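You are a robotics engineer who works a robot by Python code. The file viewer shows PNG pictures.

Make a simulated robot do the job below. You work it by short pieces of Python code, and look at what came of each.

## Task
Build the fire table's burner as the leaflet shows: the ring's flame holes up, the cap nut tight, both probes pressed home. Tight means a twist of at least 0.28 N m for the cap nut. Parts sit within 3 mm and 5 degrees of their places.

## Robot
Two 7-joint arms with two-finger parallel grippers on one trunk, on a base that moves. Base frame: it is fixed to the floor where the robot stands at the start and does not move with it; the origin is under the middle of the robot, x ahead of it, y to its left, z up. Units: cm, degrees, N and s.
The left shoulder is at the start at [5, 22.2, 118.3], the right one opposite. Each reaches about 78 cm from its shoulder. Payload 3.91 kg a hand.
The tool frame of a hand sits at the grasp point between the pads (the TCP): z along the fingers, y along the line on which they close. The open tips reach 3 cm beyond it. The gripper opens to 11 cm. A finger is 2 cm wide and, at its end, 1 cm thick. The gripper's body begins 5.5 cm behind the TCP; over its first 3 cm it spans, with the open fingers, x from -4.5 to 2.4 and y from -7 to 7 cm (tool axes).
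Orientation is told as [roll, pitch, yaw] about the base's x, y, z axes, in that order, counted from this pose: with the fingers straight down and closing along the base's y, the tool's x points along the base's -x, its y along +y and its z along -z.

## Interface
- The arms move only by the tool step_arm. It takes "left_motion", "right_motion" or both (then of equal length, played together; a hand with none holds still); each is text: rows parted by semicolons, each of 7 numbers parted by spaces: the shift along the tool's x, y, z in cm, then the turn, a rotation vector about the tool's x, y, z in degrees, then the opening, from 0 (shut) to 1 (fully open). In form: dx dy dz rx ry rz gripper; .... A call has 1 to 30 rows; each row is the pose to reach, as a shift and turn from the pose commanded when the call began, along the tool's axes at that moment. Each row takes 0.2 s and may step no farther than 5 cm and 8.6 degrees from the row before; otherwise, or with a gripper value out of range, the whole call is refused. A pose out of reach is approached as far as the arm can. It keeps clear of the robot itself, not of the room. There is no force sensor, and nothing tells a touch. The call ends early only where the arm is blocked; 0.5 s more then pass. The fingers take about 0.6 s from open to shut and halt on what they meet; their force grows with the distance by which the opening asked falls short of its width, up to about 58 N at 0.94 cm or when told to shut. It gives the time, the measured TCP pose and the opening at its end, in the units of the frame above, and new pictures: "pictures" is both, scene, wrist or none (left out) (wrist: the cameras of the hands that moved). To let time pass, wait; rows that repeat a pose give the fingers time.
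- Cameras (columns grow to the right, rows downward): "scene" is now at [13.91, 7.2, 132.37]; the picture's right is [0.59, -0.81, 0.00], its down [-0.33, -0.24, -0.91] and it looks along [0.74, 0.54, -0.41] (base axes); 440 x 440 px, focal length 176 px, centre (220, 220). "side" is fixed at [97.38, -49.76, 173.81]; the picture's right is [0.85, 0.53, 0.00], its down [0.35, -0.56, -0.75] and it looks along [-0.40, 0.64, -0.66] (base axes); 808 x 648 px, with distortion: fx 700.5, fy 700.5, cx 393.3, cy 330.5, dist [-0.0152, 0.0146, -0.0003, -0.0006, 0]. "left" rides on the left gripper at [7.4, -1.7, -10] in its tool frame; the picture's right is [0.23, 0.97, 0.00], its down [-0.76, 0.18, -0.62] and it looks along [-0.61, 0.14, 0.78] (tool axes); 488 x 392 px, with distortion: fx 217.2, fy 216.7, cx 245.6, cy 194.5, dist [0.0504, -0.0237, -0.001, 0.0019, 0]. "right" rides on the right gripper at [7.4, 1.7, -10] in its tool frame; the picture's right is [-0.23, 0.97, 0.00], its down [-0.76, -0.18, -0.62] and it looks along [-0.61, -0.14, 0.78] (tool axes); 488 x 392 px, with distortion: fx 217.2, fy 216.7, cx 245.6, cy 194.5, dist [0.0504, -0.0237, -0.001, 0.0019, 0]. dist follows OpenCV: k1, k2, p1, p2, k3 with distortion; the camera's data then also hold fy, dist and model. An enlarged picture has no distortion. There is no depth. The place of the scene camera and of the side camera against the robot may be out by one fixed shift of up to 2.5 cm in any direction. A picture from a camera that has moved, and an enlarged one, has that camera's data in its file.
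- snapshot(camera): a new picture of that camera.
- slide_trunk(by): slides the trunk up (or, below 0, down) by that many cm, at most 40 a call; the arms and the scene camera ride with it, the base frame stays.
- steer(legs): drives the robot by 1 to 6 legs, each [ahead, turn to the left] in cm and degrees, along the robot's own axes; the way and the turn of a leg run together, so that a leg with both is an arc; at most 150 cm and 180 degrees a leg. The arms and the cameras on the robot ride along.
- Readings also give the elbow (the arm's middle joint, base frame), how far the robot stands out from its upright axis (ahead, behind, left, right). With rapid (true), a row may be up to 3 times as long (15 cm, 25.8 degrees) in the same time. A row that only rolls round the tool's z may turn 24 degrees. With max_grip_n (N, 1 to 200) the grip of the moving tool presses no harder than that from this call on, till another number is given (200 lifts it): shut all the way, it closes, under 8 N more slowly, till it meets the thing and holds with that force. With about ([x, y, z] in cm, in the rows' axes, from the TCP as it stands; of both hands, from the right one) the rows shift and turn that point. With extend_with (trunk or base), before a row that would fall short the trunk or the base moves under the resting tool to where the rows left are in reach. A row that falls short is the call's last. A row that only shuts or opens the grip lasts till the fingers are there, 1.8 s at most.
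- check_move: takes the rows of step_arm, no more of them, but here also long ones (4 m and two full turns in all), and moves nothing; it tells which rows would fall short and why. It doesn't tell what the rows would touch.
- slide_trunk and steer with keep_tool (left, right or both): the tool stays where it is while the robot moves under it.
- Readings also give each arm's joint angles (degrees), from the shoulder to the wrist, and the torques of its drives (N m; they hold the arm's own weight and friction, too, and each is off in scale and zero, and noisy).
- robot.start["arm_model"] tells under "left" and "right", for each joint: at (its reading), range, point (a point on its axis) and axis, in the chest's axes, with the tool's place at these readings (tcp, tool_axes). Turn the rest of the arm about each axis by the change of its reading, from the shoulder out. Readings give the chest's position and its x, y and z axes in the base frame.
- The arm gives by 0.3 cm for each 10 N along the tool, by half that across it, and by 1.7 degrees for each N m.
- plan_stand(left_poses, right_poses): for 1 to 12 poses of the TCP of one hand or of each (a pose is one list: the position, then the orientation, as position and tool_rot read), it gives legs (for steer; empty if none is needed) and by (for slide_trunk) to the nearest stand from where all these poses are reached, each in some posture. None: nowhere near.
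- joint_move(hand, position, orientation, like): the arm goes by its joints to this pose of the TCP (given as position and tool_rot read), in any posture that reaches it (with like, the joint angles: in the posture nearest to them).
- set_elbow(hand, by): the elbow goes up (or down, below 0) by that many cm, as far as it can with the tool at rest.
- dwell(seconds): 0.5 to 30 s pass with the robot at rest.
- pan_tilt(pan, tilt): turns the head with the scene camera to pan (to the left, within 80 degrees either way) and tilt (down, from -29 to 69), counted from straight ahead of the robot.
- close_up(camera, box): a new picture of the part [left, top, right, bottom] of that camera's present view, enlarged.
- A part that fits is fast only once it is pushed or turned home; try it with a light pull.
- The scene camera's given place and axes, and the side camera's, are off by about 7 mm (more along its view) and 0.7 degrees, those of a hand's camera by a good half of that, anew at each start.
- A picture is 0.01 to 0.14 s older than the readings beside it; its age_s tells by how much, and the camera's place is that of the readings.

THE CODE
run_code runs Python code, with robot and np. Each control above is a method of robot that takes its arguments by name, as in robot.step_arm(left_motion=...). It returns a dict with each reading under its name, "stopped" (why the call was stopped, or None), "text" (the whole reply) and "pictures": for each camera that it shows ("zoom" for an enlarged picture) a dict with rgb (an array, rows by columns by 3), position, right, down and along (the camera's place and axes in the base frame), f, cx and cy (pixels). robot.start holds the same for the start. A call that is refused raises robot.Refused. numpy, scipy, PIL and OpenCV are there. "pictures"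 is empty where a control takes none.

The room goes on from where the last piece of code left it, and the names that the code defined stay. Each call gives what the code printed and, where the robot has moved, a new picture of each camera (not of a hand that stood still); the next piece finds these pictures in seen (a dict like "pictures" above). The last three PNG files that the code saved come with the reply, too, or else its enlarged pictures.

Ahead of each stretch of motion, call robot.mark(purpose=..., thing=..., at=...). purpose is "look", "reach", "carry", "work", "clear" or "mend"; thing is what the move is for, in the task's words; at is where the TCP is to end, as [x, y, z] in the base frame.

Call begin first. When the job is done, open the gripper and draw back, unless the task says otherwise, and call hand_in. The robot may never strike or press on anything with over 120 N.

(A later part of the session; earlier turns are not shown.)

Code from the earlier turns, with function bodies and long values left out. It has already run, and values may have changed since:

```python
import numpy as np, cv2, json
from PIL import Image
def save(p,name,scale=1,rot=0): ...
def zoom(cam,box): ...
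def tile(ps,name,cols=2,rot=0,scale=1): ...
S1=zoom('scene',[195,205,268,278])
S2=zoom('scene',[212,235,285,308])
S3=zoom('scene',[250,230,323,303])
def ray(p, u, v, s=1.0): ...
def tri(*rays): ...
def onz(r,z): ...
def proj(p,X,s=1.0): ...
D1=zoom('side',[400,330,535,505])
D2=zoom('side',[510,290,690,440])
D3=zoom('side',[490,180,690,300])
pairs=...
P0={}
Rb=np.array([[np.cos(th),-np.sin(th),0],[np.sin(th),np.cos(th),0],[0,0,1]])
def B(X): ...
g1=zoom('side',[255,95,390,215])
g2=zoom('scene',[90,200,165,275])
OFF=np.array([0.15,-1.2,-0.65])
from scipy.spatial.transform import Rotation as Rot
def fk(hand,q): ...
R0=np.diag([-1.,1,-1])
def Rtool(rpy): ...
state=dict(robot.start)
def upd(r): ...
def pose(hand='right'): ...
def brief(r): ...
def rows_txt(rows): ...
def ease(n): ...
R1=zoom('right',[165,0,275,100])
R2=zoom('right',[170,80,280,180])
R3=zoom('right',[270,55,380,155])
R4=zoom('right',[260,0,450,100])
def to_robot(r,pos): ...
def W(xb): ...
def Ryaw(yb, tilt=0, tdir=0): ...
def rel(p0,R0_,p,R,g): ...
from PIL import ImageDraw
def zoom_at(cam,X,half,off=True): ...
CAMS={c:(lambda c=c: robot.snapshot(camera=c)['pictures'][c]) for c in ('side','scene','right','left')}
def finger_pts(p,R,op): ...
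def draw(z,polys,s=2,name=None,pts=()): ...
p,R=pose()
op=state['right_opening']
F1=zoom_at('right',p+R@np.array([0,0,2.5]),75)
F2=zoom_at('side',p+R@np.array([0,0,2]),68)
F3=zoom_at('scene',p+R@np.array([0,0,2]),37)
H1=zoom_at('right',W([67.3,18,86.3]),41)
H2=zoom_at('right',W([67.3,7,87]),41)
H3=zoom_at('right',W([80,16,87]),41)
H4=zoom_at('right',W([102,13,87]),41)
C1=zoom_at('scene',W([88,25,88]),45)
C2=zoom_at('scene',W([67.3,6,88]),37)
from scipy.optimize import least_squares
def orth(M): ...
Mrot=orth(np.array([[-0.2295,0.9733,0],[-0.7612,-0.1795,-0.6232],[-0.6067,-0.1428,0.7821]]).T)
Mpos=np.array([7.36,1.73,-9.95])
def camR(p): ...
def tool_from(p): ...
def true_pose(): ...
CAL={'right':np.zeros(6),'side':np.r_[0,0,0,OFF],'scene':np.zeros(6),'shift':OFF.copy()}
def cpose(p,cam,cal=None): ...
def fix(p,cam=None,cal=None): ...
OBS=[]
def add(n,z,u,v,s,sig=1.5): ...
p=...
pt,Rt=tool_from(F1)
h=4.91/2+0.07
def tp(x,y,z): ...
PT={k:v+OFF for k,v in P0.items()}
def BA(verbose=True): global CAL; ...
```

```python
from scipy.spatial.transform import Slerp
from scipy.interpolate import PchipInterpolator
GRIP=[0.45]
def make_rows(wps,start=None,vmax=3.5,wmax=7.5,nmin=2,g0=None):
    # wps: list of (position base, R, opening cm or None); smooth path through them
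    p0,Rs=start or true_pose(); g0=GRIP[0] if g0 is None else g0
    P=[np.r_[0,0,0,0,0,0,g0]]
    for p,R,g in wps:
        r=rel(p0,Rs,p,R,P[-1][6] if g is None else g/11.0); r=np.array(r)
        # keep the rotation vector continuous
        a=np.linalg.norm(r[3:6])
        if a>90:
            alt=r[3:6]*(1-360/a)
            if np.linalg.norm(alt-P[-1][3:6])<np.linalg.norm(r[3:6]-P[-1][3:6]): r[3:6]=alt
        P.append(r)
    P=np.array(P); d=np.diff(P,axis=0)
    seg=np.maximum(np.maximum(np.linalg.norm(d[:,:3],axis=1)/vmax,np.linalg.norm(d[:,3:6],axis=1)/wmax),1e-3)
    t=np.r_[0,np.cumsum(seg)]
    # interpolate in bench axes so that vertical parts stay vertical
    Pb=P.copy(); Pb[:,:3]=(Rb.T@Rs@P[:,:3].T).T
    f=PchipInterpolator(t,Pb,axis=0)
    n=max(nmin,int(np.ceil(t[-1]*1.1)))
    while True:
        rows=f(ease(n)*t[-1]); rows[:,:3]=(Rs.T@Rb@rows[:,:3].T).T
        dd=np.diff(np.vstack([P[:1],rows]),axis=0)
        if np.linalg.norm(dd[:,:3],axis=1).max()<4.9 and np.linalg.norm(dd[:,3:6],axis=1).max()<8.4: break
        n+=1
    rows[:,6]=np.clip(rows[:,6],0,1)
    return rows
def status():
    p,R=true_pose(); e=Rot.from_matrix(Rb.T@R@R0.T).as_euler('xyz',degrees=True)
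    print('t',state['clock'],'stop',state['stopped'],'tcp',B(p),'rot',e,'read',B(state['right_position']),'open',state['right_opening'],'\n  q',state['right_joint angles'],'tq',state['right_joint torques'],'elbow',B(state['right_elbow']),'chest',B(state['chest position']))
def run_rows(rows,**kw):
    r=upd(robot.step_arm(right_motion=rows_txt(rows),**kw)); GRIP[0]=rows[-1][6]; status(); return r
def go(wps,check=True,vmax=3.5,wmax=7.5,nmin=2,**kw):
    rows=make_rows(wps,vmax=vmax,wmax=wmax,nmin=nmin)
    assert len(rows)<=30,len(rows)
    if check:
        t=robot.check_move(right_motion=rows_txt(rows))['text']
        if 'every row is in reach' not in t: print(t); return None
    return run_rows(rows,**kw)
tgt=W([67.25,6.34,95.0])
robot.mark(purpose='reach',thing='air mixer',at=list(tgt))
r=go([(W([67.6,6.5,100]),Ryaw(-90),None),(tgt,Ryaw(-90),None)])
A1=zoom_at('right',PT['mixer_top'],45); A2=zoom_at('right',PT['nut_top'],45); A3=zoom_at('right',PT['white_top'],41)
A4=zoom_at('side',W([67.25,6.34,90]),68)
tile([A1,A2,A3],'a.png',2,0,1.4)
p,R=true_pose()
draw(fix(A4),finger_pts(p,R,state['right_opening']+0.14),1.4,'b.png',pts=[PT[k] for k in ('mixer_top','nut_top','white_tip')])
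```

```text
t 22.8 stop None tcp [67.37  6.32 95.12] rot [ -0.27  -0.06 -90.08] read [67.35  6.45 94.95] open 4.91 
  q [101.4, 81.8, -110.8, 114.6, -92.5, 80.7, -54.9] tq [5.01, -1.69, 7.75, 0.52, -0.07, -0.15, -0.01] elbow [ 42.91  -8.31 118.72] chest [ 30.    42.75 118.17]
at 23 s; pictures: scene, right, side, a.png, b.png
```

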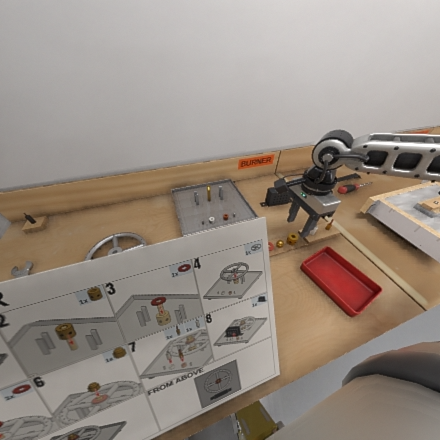

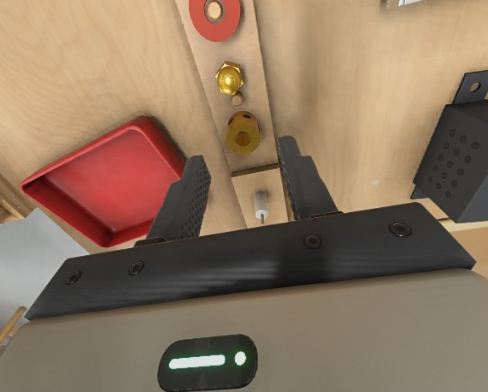

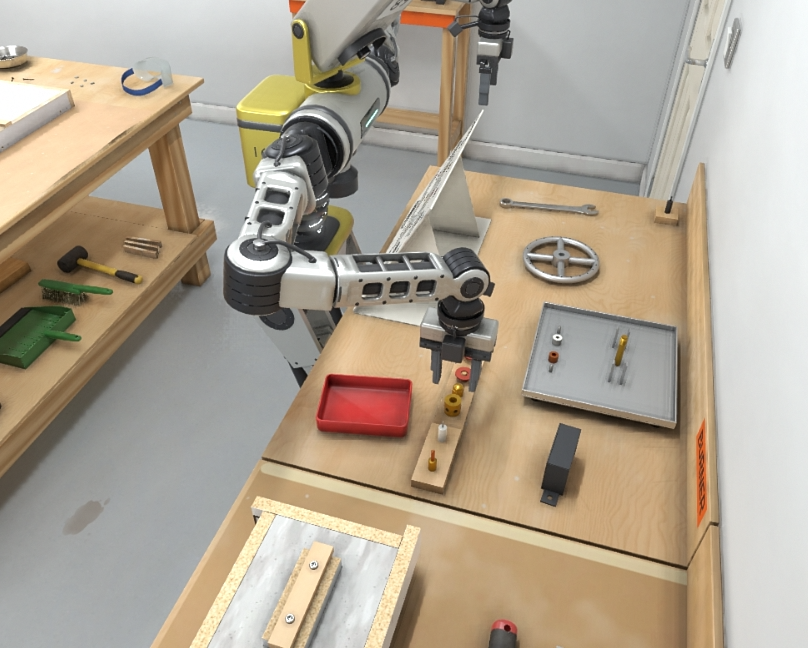

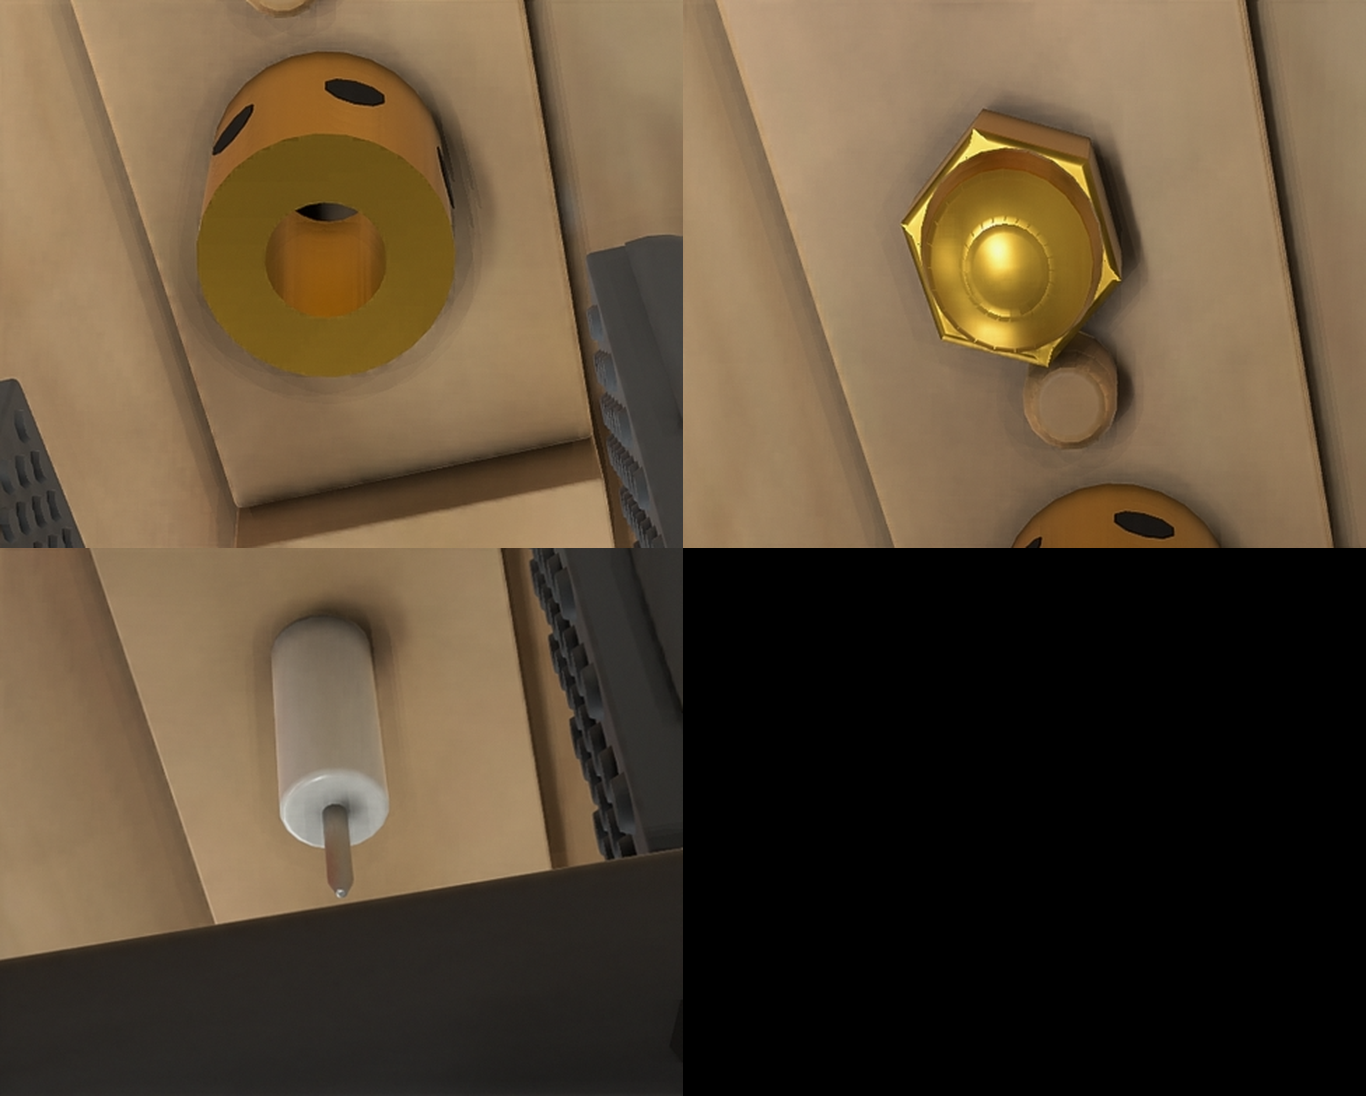

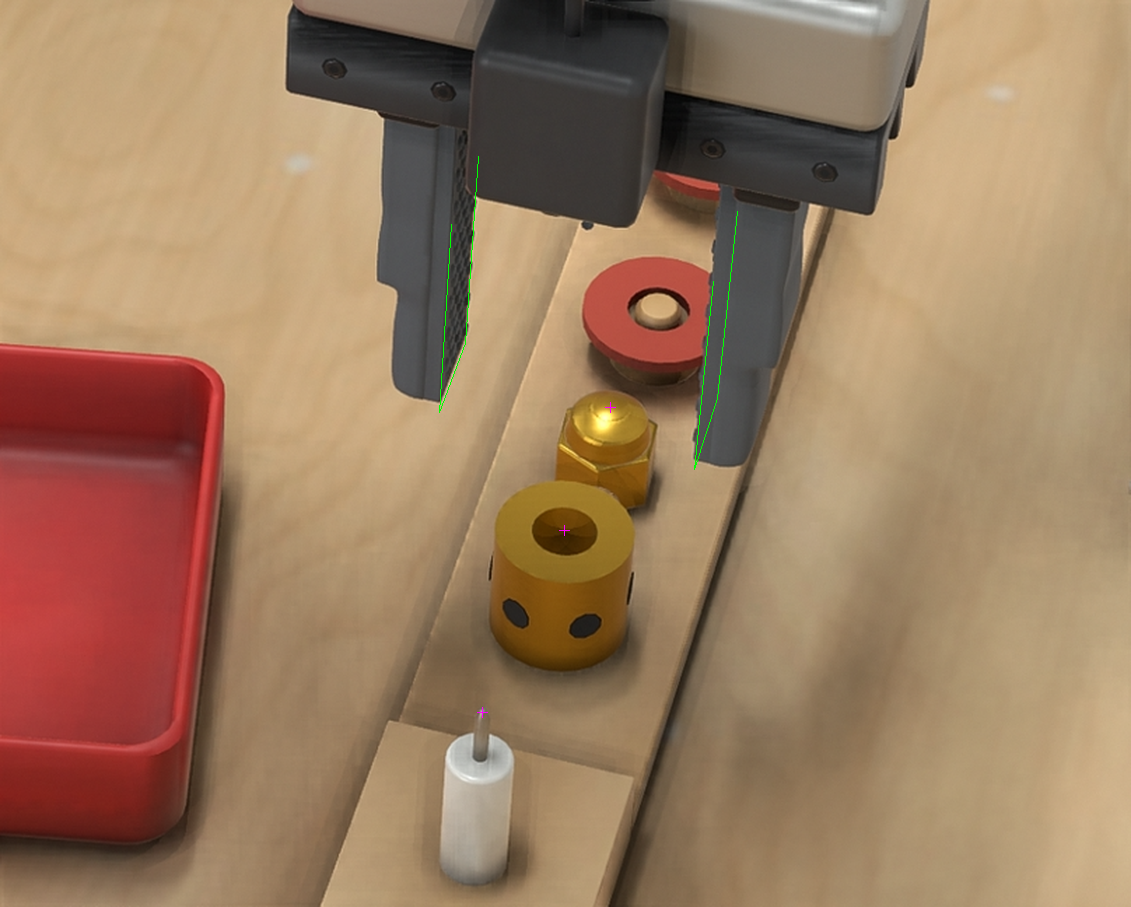

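```python
from scipy.ndimage import map_coordinates, gaussian_filter
def projN(z,X):
    c=(np.atleast_2d(X)-z['position'])@np.array([z['right'],z['down'],z['along']]).T
    return np.c_[z['cx']+z['f']*c[:,0]/c[:,2],z['cy']+z['f']*c[:,1]/c[:,2]]
def backN(z,uv,h):
    d=np.c_[(uv[:,0]-z['cx'])/z['f'],(uv[:,1]-z['cy'])/z['f'],np.ones(len(uv))]@np.array([z['right'],z['down'],z['along']])
    return z['position']+d*((h-z['position'][2])/d[:,2])[:,None]
def circ(c,r,a0=0,a1=360,n=72):
    a=np.radians(np.linspace(a0,a1,n)+14.3); return np.array(c)+r*np.c_[np.cos(a),np.sin(a),0*a]
def circle_fit(z,c,r,arcs=((0,360),),win=0.2,fixr=False,it=3):
    zf=fix(z); img=gaussian_filter(z['rgb'].astype(float),(1,1,0)); c=np.array(c,float)
    for k in range(it):
        a=np.radians(np.concatenate([np.arange(a0,a1,3.) for a0,a1 in arcs])+14.3); u=np.c_[np.cos(a),np.sin(a),0*a]
        ts=np.linspace(-win,win,61); E=[]
        for d in u:
            uv=projN(zf,c+np.outer(r+ts,d))
            if uv.min()<2 or uv[:,0].max()>img.shape[1]-3 or uv[:,1].max()>img.shape[0]-3: continue
            col=np.stack([map_coordinates(img[...,j],[uv[:,1]-0.5,uv[:,0]-0.5],order=1) for j in range(3)],1)
            g=gaussian_filter(np.linalg.norm(np.gradient(col,axis=0),axis=1),1.5); i=np.argmax(g[2:-2])+2
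            E.append(c+(r+ts[i])*d)
        E=np.array(E)
        f=lambda x: np.hypot(E[:,0]-x[0],E[:,1]-x[1])-(r if fixr else x[2])
        s=least_squares(f,[c[0],c[1],r],loss='cauchy',f_scale=0.015)
        c[:2]=s.x[:2]; r=r if fixr else s.x[2]; win=max(win*0.55,0.06)
    return c,r,np.median(np.abs(f(s.x))),projN(zf,c)[0]
def addc(n,z,r,sig=0.7,c=None,**kw):
    c,rr,e,uv=circle_fit(z,PT[n] if c is None else c,r,**kw); print(n,z['cam'],B(c),'r %.3f err %.3f'%(rr,e))
    global OBS
    OBS=[o for o in OBS if not(isinstance(o[0],str) and o[0]==n and o[1] is z)]
    OBS.append((n,z,uv[0],uv[1],sig)); return c,rr
A5=zoom_at('right',PT['g2'],45); A6=zoom_at('right',W([85,0,87]),60)
for z in (A1,A4,H2,R2,C2,S2,D1): addc('mixer_top',z,0.68)
addc('mixer_top',A1,1.45); addc('mixer_top',A4,1.45)
for z in (A5,H1,R1,D1,S2): addc('g2',z,0.7)
for z in (H1,D1,S2): addc('g1',z,0.7)
add('white_tip',A3,341,891-548,1.4,2); addc('white_top',A3,0.62)
p,R=true_pose(); h=4.91/2+0.07
add(p+R@np.array([-1,-h,3]),A4,441,402,1.4,2); add(p+R@np.array([-1,h,3]),A4,696,460,1.4,2)
BA()
for k in ('mixer_top','g1','g2','white_top','white_tip','stud_top','pan_FR','pan_BL','block_FRb','strip_FL'): print(k,B(PT[k]))
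tile([A5,A6],'a.png',2,0,1.4)
```

```text
mixer_top right [67.32  6.19 88.56] r 0.651 err 0.002
mixer_top side [67.27  6.31 88.56] r 0.649 err 0.003
mixer_top right [67.24  6.29 88.56] r 0.649 err 0.003
mixer_top right [67.29  6.29 88.56] r 0.644 err 0.005
mixer_top scene [67.26  6.34 88.56] r 0.636 err 0.009
mixer_top scene [67.24  6.33 88.56] r 0.636 err 0.012
mixer_top side [67.28  6.3  88.56] r 0.641 err 0.006
mixer_top right [67.32  6.2  88.56] r 1.384 err 0.002
mixer_top side [67.28  6.31 88.56] r 1.392 err 0.007
g2 right [67.4  14.16 87.23] r 0.604 err 0.011
g2 right [67.36 14.28 87.23] r 0.618 err 0.015
g2 right [67.36 14.26 87.23] r 0.609 err 0.016
g2 side [67.4  14.39 87.23] r 0.650 err 0.009
g2 scene [67.34 14.33 87.23] r 0.566 err 0.024
g1 right [67.38 19.8  87.26] r 0.621 err 0.017
g1 side [67.45 19.75 87.26] r 0.553 err 0.022
g1 scene [67.33 19.84 87.26] r 0.548 err 0.030
white_top right [67.43 -1.2  89.9 ] r 0.632 err 0.008
rms 0.39 {'right': array([-0.22,  0.33,  0.33,  0.11,  0.14,  0.06]), 'side': array([ 0.15, -0.11,  0.04,  0.2 , -0.8 , -0.84]), 'scene': array([ 0.55,  0.24, -0.69,  0.23,  0.21, -0.89]), 'shift': array([ 0.27, -1.32, -0.73])}
sd [0.05 0.06 0.11 0.03 0.03 0.05 0.13 0.12 0.11 0.23 0.21 0.23]
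mixer_top [67.31  6.15 88.48]
g1 [67.43 19.67 87.1 ]
g2 [67.41 14.14 87.17]
white_top [67.41 -1.28 89.85]
white_tip [67.4  -1.29 91.12]
stud_top [92.66 24.22 93.87]
pan_FR [77.82 11.87 88.58]
pan_BL [102.59  36.6   88.59]
block_FRb [ 64.97 -10.24  85.25]
strip_FL [64.98 22.6  85.84]
at 23 s; pictures: a.png
```

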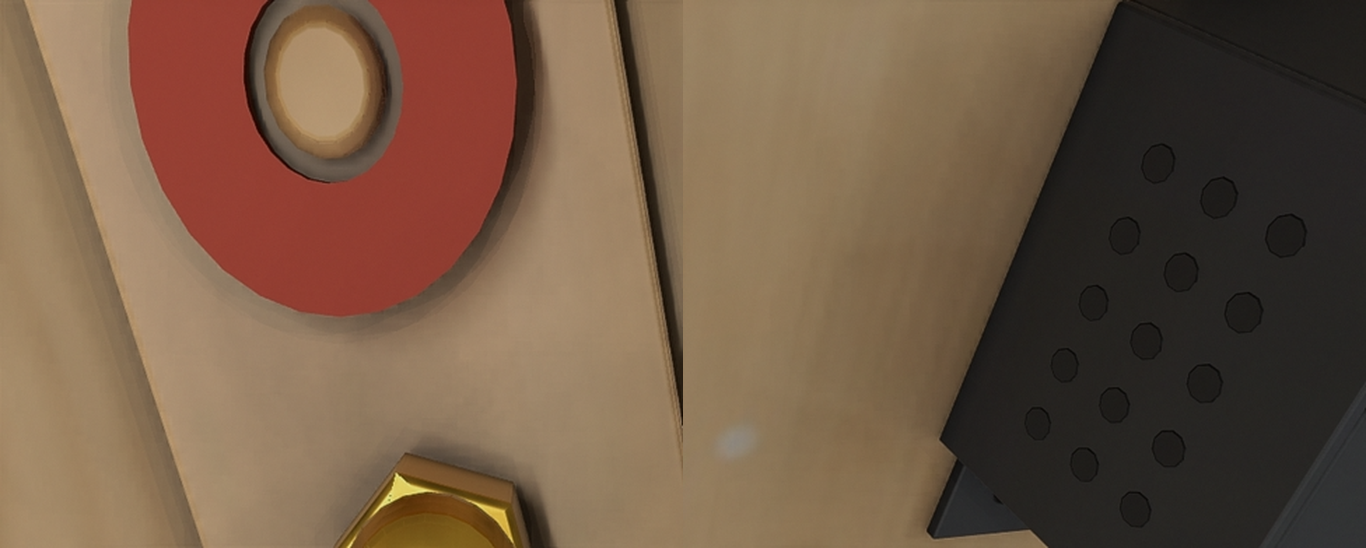

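```python
def grip(n,g=0.0,rep=1):
    r=upd(robot.step_arm(right_motion=rows_txt([[0,0,0,0,0,0,g]]*rep),max_grip_n=n)); GRIP[0]=g; status(); return r
m=B(PT['mixer_top']); tgt=W([m[0],m[1],89.9])
robot.mark(purpose='reach',thing='air mixer',at=list(tgt))
go([(tgt,Ryaw(-90),3.9)],vmax=1.5)
grip(22)
G1=zoom_at('right',PT['mixer_top'],45); G2=zoom_at('side',PT['mixer_top'],68)
c,r_,e,uv=circle_fit(G1,PT['mixer_top'],0.65); p,R=true_pose(); print(B(c),r_,R.T@(c-p))
c,r_,e,uv=circle_fit(G2,PT['mixer_top'],0.65); print(B(c),r_)
tile([G1,G2],'a.png',2)
```

```text
t 24.3 stop None tcp [67.37  6.2  89.78] rot [  0.05   0.03 -89.78] read [67.26  6.37 89.61] open 3.92 
  q [94.4, 79.4, -114.7, 111.7, -97.1, 70.7, -54.6] tq [5.01, -1.61, 7.32, 0.49, -0.09, -0.12, 0.03] elbow [ 44.13  -8.12 118.38] chest [ 29.89  42.82 118.63]
t 25.8 stop None tcp [67.42  6.3  89.79] rot [  0.31  -0.1  -89.91] read [67.4   6.44 89.7 ] open 2.74 
  q [94.4, 79.5, -114.6, 112.0, -97.4, 70.7, -54.2] tq [5.03, -1.3, 7.15, 0.42, 0.01, -0.15, -0.04] elbow [ 44.13  -8.12 118.38] chest [ 29.88  42.83 118.63]
[67.4   6.23 88.48] 0.5468404580541153 [-0.07 -0.03  1.31]
[67.37  6.16 88.48] 0.6497062657655169
at 26 s; pictures: scene, right, side, a.png
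```

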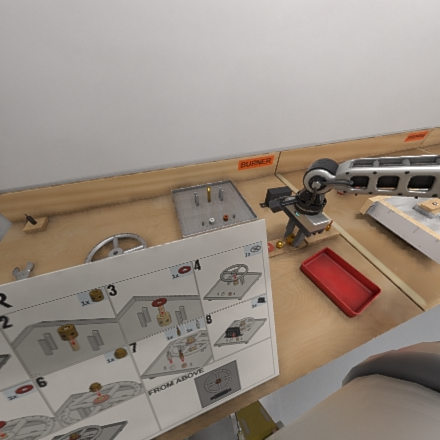

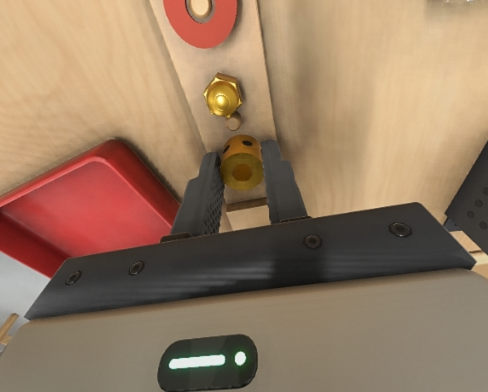

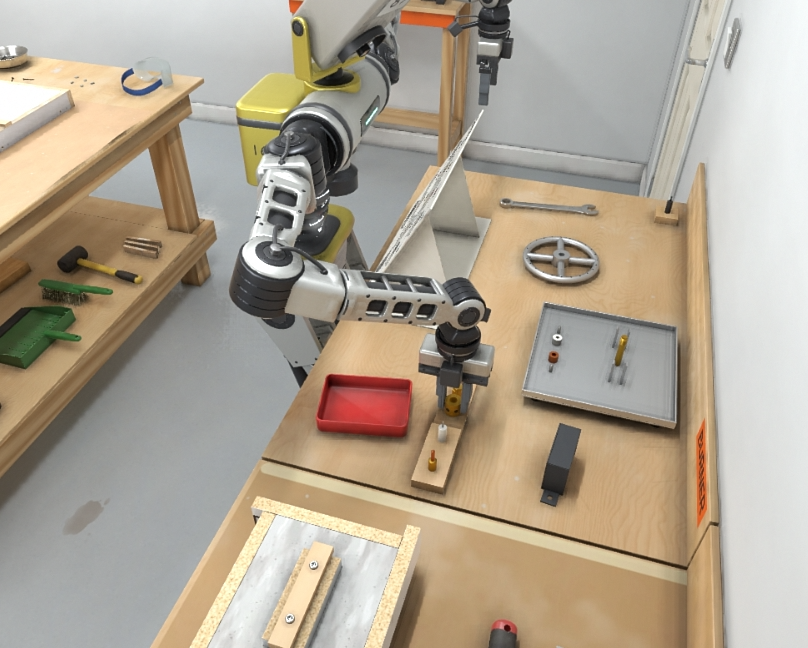

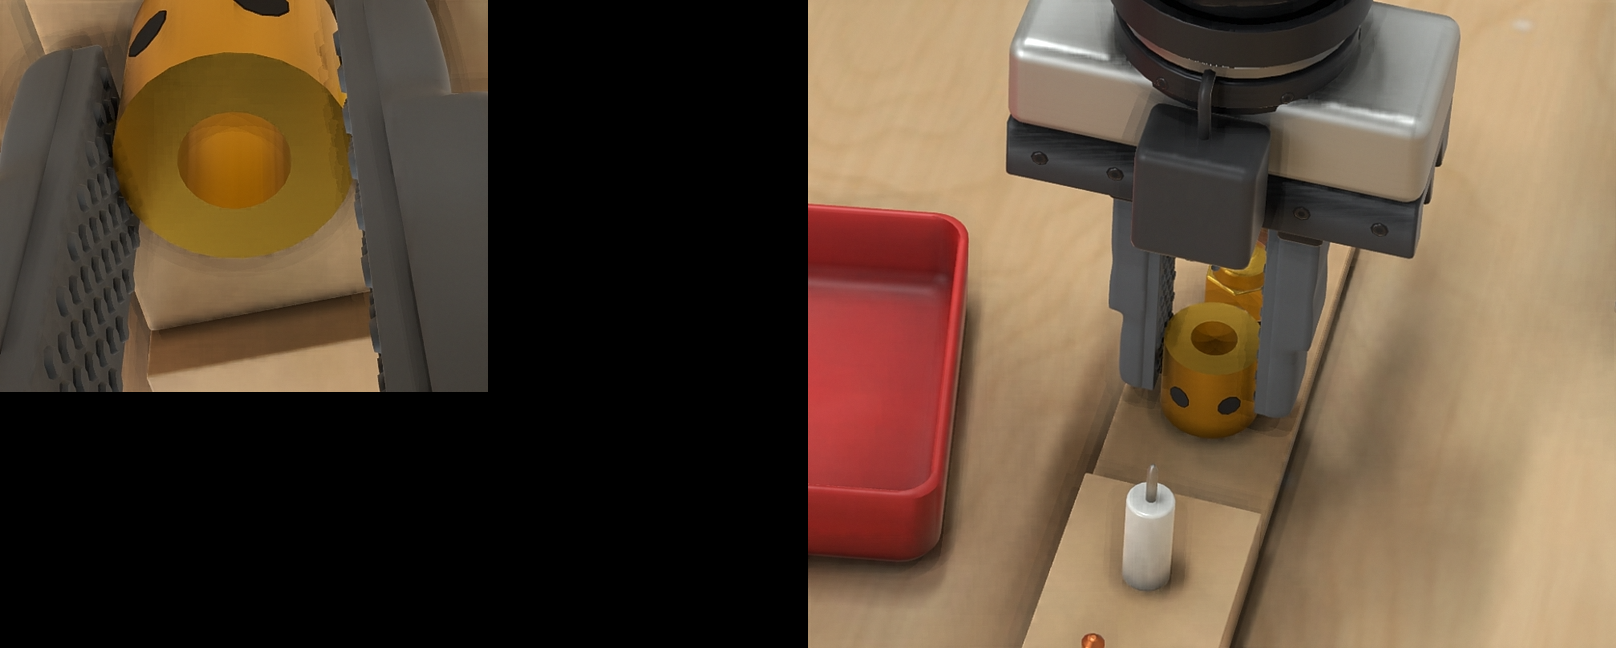

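```python
st=B(PT['stud_top']); p,R=true_pose(); b=B(p)
tgt=W([st[0],st[1],101.6])
robot.mark(purpose='carry',thing='air mixer',at=list(W([st[0],st[1],91.4])))
go([(W([b[0],b[1],93.5]),Ryaw(-90),None),(W([76,12,100.5]),Ryaw(-90),None),(tgt,Ryaw(-90),None)],vmax=3)
p,R=true_pose()
J1=zoom_at('right',PT['stud_top'],45); J2=zoom_at('right',p+R@np.array([0,0,1.3]),45); J3=zoom_at('side',W([st[0],st[1],95]),68); J4=zoom_at('scene',W([st[0],st[1],94]),37)
tile([J1,J2],'a.png',2,0,1.6)
draw(fix(J3),finger_pts(p,R,state['right_opening']+0.14),1.4,'b.png',pts=[PT['stud_top']])
draw(fix(J4),finger_pts(p,R,state['right_opening']+0.14),2,'c.png',pts=[PT['stud_top']])
```

```text
t 29.6 stop None tcp [ 92.57  24.07 101.68] rot [  0.19   0.09 -89.82] read [ 92.82  24.06 101.61] open 2.74 
  q [94.5, 16.2, -99.8, 35.7, -80.5, 88.4, -68.9] tq [12.66, 0.65, 4.88, -0.36, -0.05, -0.28, 0.04] elbow [ 64.79  15.59 120.67] chest [ 29.97  42.9  119.05]
at 30 s; pictures: scene, right, side, a.png, b.png, c.png
```

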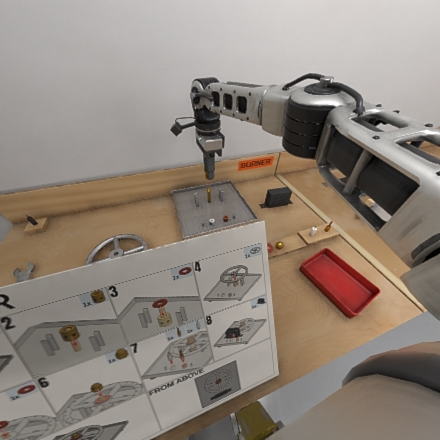

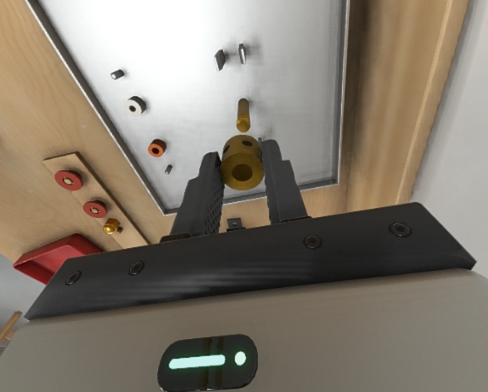

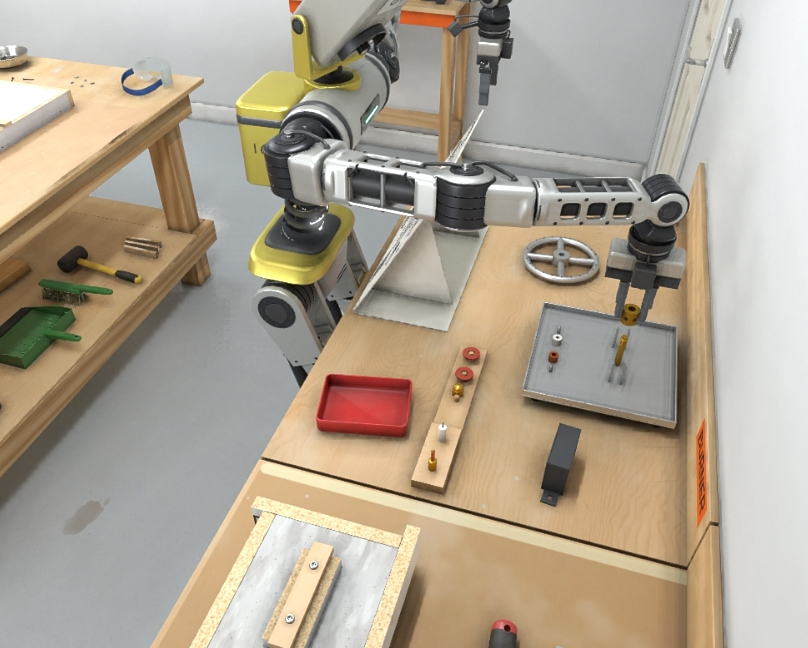

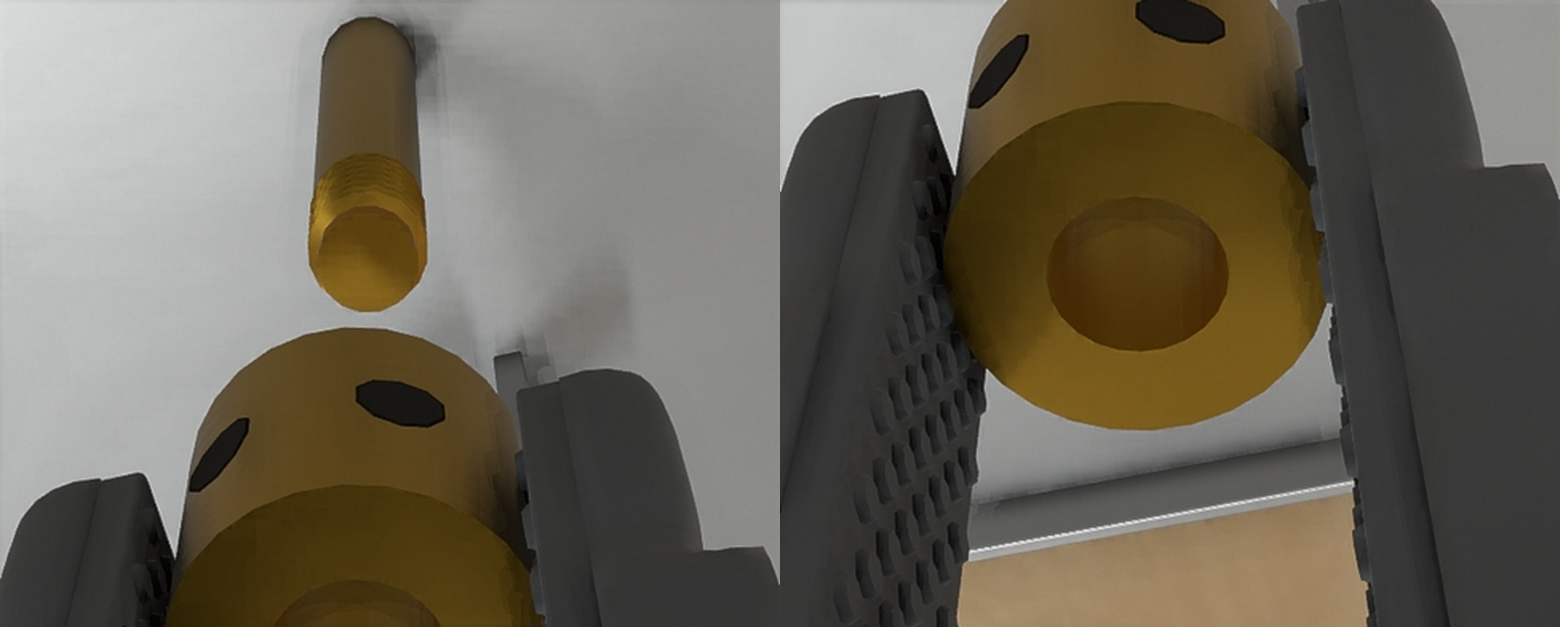

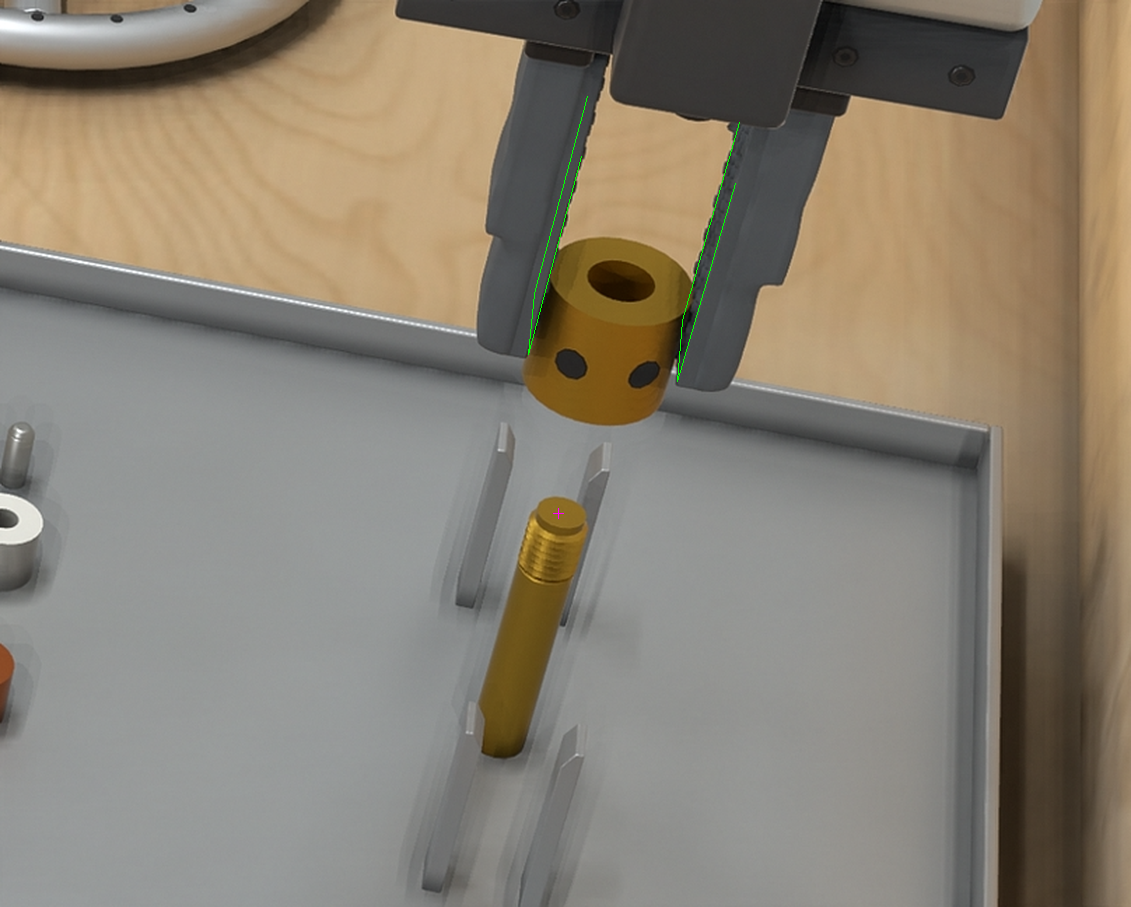

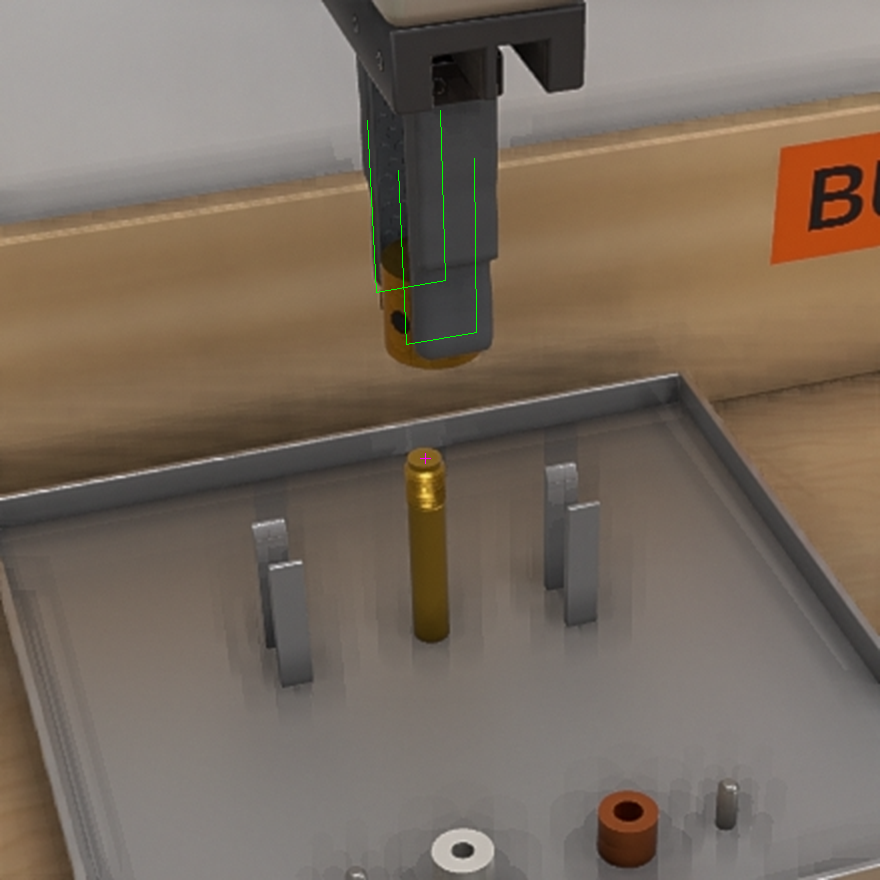

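```python
K1=zoom_at('right',PT['white_sock'],41); K2=zoom_at('right',PT['brown_sock'],41); K3=zoom_at('side',W([81.7,24.3,89]),68); K4=zoom_at('right',PT['g1'],41)
for z in (J1,J3): addc('stud_top',z,0.48,win=0.08)
for z in (K1,K3): addc('white_sock',z,0.28,win=0.12); addc('brown_sock',K2 if z is K1 else z,0.4,win=0.12)
p,R=true_pose(); PT['held1']=p+R@np.array([-0.07,0,1.31])
addc('held1',J2,0.65,win=0.1); addc('held1',J3,0.65,win=0.15)
PT['held0']=PT['mixer_top'].copy(); addc('held0',G1,0.65,win=0.08); addc('held0',G2,0.65,win=0.1)
addc('g1',K4,0.66,win=0.1)
h=2.74/2+0.07
add(p+R@np.array([-1,-h,3]),J3,528,357,1.4,2); add(p+R@np.array([-1,h,3]),J3,677,385,1.4,2)
BA()
for k in ('stud_top','held1','white_sock','brown_sock','mixer_top','held0','g1','g2'): print(k,B(PT[k]))
print('in hand now',R.T@(PT['held1']-p)); pg,Rg=tool_from(G1); print('in hand at pick',Rg.T@(PT['held0']-pg))
hm=PT['held1']; 
i1=draw(fix(J1),[circ(PT['stud_top'],0.48),circ(PT['stud_top']-[0,0,6.6],0.6),circ(hm,1.39),circ(hm-[0,0,2.6],1.39)],1.6)
i2=draw(fix(J2),[circ(hm,0.65),circ(hm,1.39)],1.6)
i3=draw(fix(K1),[circ(PT['white_sock'],0.28),circ(PT['white_sock'],0.88)],1.6,pts=[PT['pinL_top']]); i4=draw(fix(K2),[circ(PT['brown_sock'],0.4),circ(PT['brown_sock'],0.88)],1.6,pts=[PT['pinR_top']])
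tile([np.array(i) for i in (i1,i2,i3,i4)],'a.png')
draw(fix(J3),[circ(PT['stud_top'],0.48),circ(PT['stud_top']-[0,0,6.6],0.6),circ(hm,1.39),circ(hm-[0,0,2.6],1.39)],1.6,'b.png')
```

```text
stud_top right [92.79 24.17 93.87] r 0.436 err 0.021
stud_top side [92.71 24.26 93.87] r 0.490 err 0.008
white_sock right [81.76 26.69 88.82] r 0.170 err 0.011
brown_sock right [81.8  22.08 88.82] r 0.422 err 0.002
white_sock side [81.75 26.64 88.82] r 0.318 err 0.006
brown_sock side [81.75 21.84 88.82] r 0.417 err 0.004
held1 right [ 92.57  24.12 100.37] r 0.648 err 0.002
held1 side [ 92.54  23.75 100.37] r 0.647 err 0.004
held0 right [67.37  6.15 88.48] r 0.621 err 0.026
held0 side [67.37  6.16 88.48] r 0.650 err 0.004
g1 right [67.46 19.75 87.1 ] r 0.553 err 0.015
rms 0.52 {'right': array([-0.18,  0.38,  0.25,  0.1 ,  0.15,  0.05]), 'side': array([ 0.16, -0.1 , -0.04,  0.23, -0.93, -0.79]), 'scene': array([ 0.61,  0.16, -0.7 ,  0.27,  0.34, -0.99]), 'shift': array([ 0.32, -1.32, -0.69])}
  big stud_top side [2.84 0.91]
sd [0.03 0.03 0.04 0.02 0.03 0.04 0.1  0.09 0.06 0.17 0.16 0.18]
stud_top [92.78 24.22 93.95]
held1 [ 92.55  24.03 100.22]
white_sock [81.75 26.69 88.81]
brown_sock [81.75 22.02 88.7 ]
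mixer_top [67.31  6.15 88.46]
held0 [67.37  6.15 88.47]
g1 [67.41 19.7  87.05]
g2 [67.4  14.16 87.15]
in hand now [-0.04 -0.02  1.46]
in hand at pick [-0.15 -0.05  1.32]
at 30 s; pictures: a.png, b.png
```

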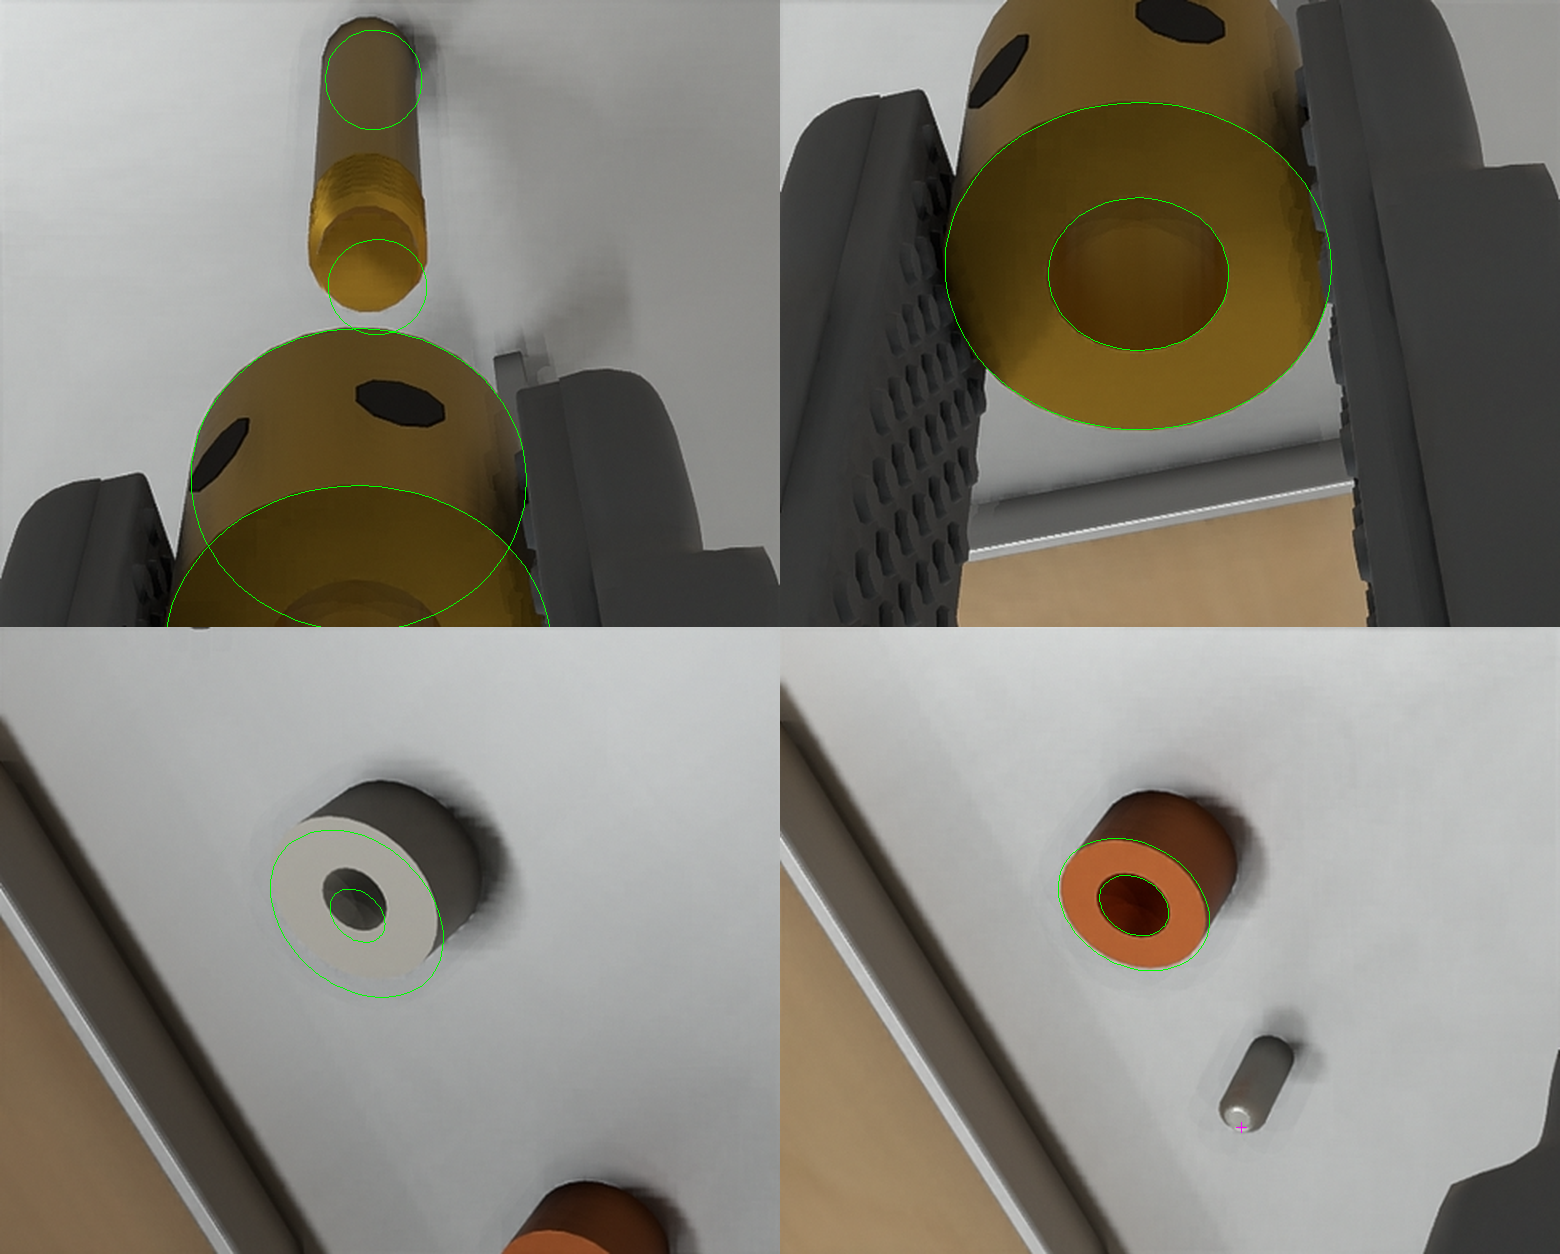

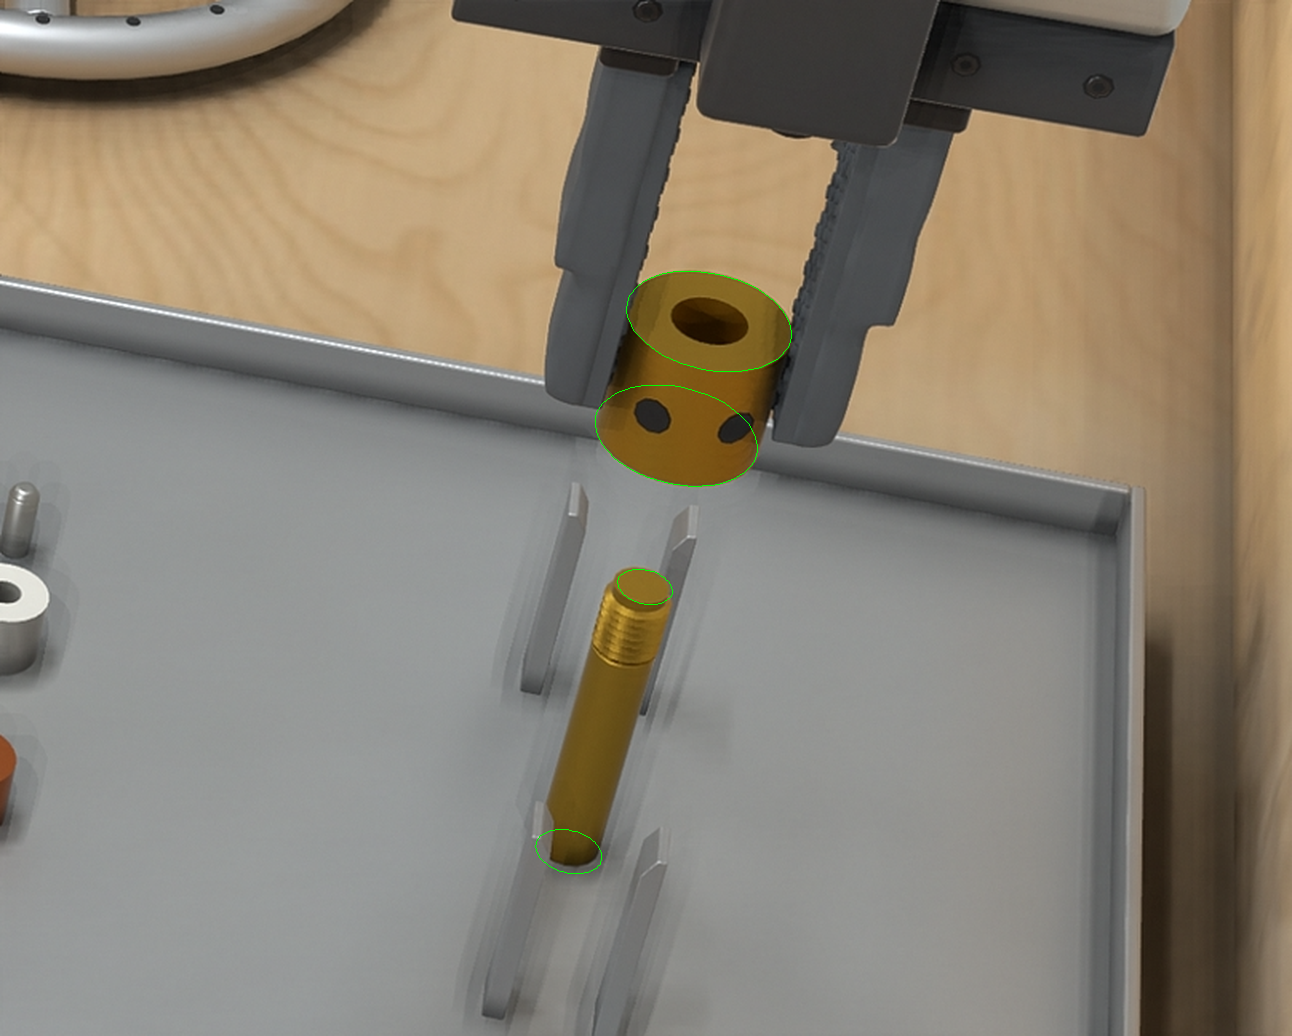

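```python
def guess(z,u,v,s,h): return backN(fix(z),np.array([[u/s,v/s]]),h)[0]
addc('stud_top',J1,0.49,c=guess(J1,368,259,1.6,93.8),win=0.06)
addc('white_sock',K1,0.31,c=guess(K1,354,899-627,1.6,88.7),win=0.08)
addc('held0',G1,0.65,c=guess(G1,234,160,1,88.47),win=0.08)
add('pinR_top',K2,1237-780,1116-627,1.6,1.5)
OBS=[o for o in OBS if not(isinstance(o[0],str) and o[0] in('g1','g2') and o[1]['cam']!='scene')]
for n,zs in (('g1',(K4,H1,R1,D1)),('g2',(A5,H1,R1,D1))):
    for z in zs: addc(n,z,1.6,win=0.25,sig=1.5)
BA()
for k in ('stud_top','held1','white_sock','brown_sock','pinL_top','pinR_top','mixer_top','held0','g1','g2'): print(k,B(PT[k]))
print('in hand now',R.T@(PT['held1']-p)); pg,Rg=tool_from(G1); print('in hand at pick',Rg.T@(PT['held0']-pg))
hm=PT['held1']
i1=draw(fix(J1),[circ(PT['stud_top'],0.49),circ(PT['stud_top']-[0,0,6.4],0.55),circ(hm,1.39),circ(hm-[0,0,2.6],1.39)],1.6)
i2=draw(fix(K4),[circ(PT['g1'],0.65),circ(PT['g1'],1.6),circ(PT['g2'],1.6)],1.6)
i3=draw(fix(K1),[circ(PT['white_sock'],0.31),circ(PT['white_sock'],0.85),circ(PT['white_sock']-[0,0,1.4],0.85)],1.6,pts=[PT['pinL_top']]); i4=draw(fix(K2),[circ(PT['brown_sock'],0.42),circ(PT['brown_sock'],0.85),circ(PT['brown_sock']-[0,0,1.4],0.85)],1.6,pts=[PT['pinR_top']])
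tile([np.array(i) for i in (i1,i2,i3,i4)],'a.png')
```

```text
stud_top right [92.74 24.45 93.8 ] r 0.526 err 0.008
white_sock right [81.75 26.83 88.7 ] r 0.325 err 0.002
held0 right [67.42  6.35 88.47] r 0.650 err 0.002
g1 right [67.38 19.81 87.05] r 1.595 err 0.006
g1 right [67.43 19.69 87.05] r 1.593 err 0.005
g1 right [67.48 19.69 87.05] r 1.593 err 0.005
g1 side [67.41 19.81 87.05] r 1.594 err 0.009
g2 right [67.45 14.19 87.15] r 1.590 err 0.003
g2 right [67.44 14.2  87.15] r 1.590 err 0.004
g2 right [67.47 14.2  87.15] r 1.589 err 0.005
g2 side [67.43 14.21 87.15] r 1.593 err 0.010
rms 0.42 {'right': array([-0.09,  0.51,  0.06,  0.08,  0.18,  0.06]), 'side': array([ 0.09, -0.15, -0.07,  0.25, -0.73, -0.75]), 'scene': array([ 0.47, -0.02, -0.82,  0.51,  0.32, -0.99]), 'shift': array([ 0.31, -1.22, -0.6 ])}
sd [0.04 0.04 0.05 0.02 0.03 0.04 0.1  0.09 0.06 0.18 0.16 0.18]
stud_top [92.73 24.43 93.77]
held1 [ 92.54  24.02 100.22]
white_sock [81.74 26.79 88.71]
brown_sock [81.75 21.99 88.71]
pinL_top [81.68 29.75 88.89]
pinR_top [81.7  18.99 88.84]
mixer_top [67.31  6.15 88.46]
held0 [67.39  6.26 88.35]
g1 [67.4  19.71 87.05]
g2 [67.41 14.19 87.08]
in hand now [-0.05 -0.03  1.46]
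in hand at pick [-0.04 -0.03  1.44]
at 30 s; pictures: a.png
```

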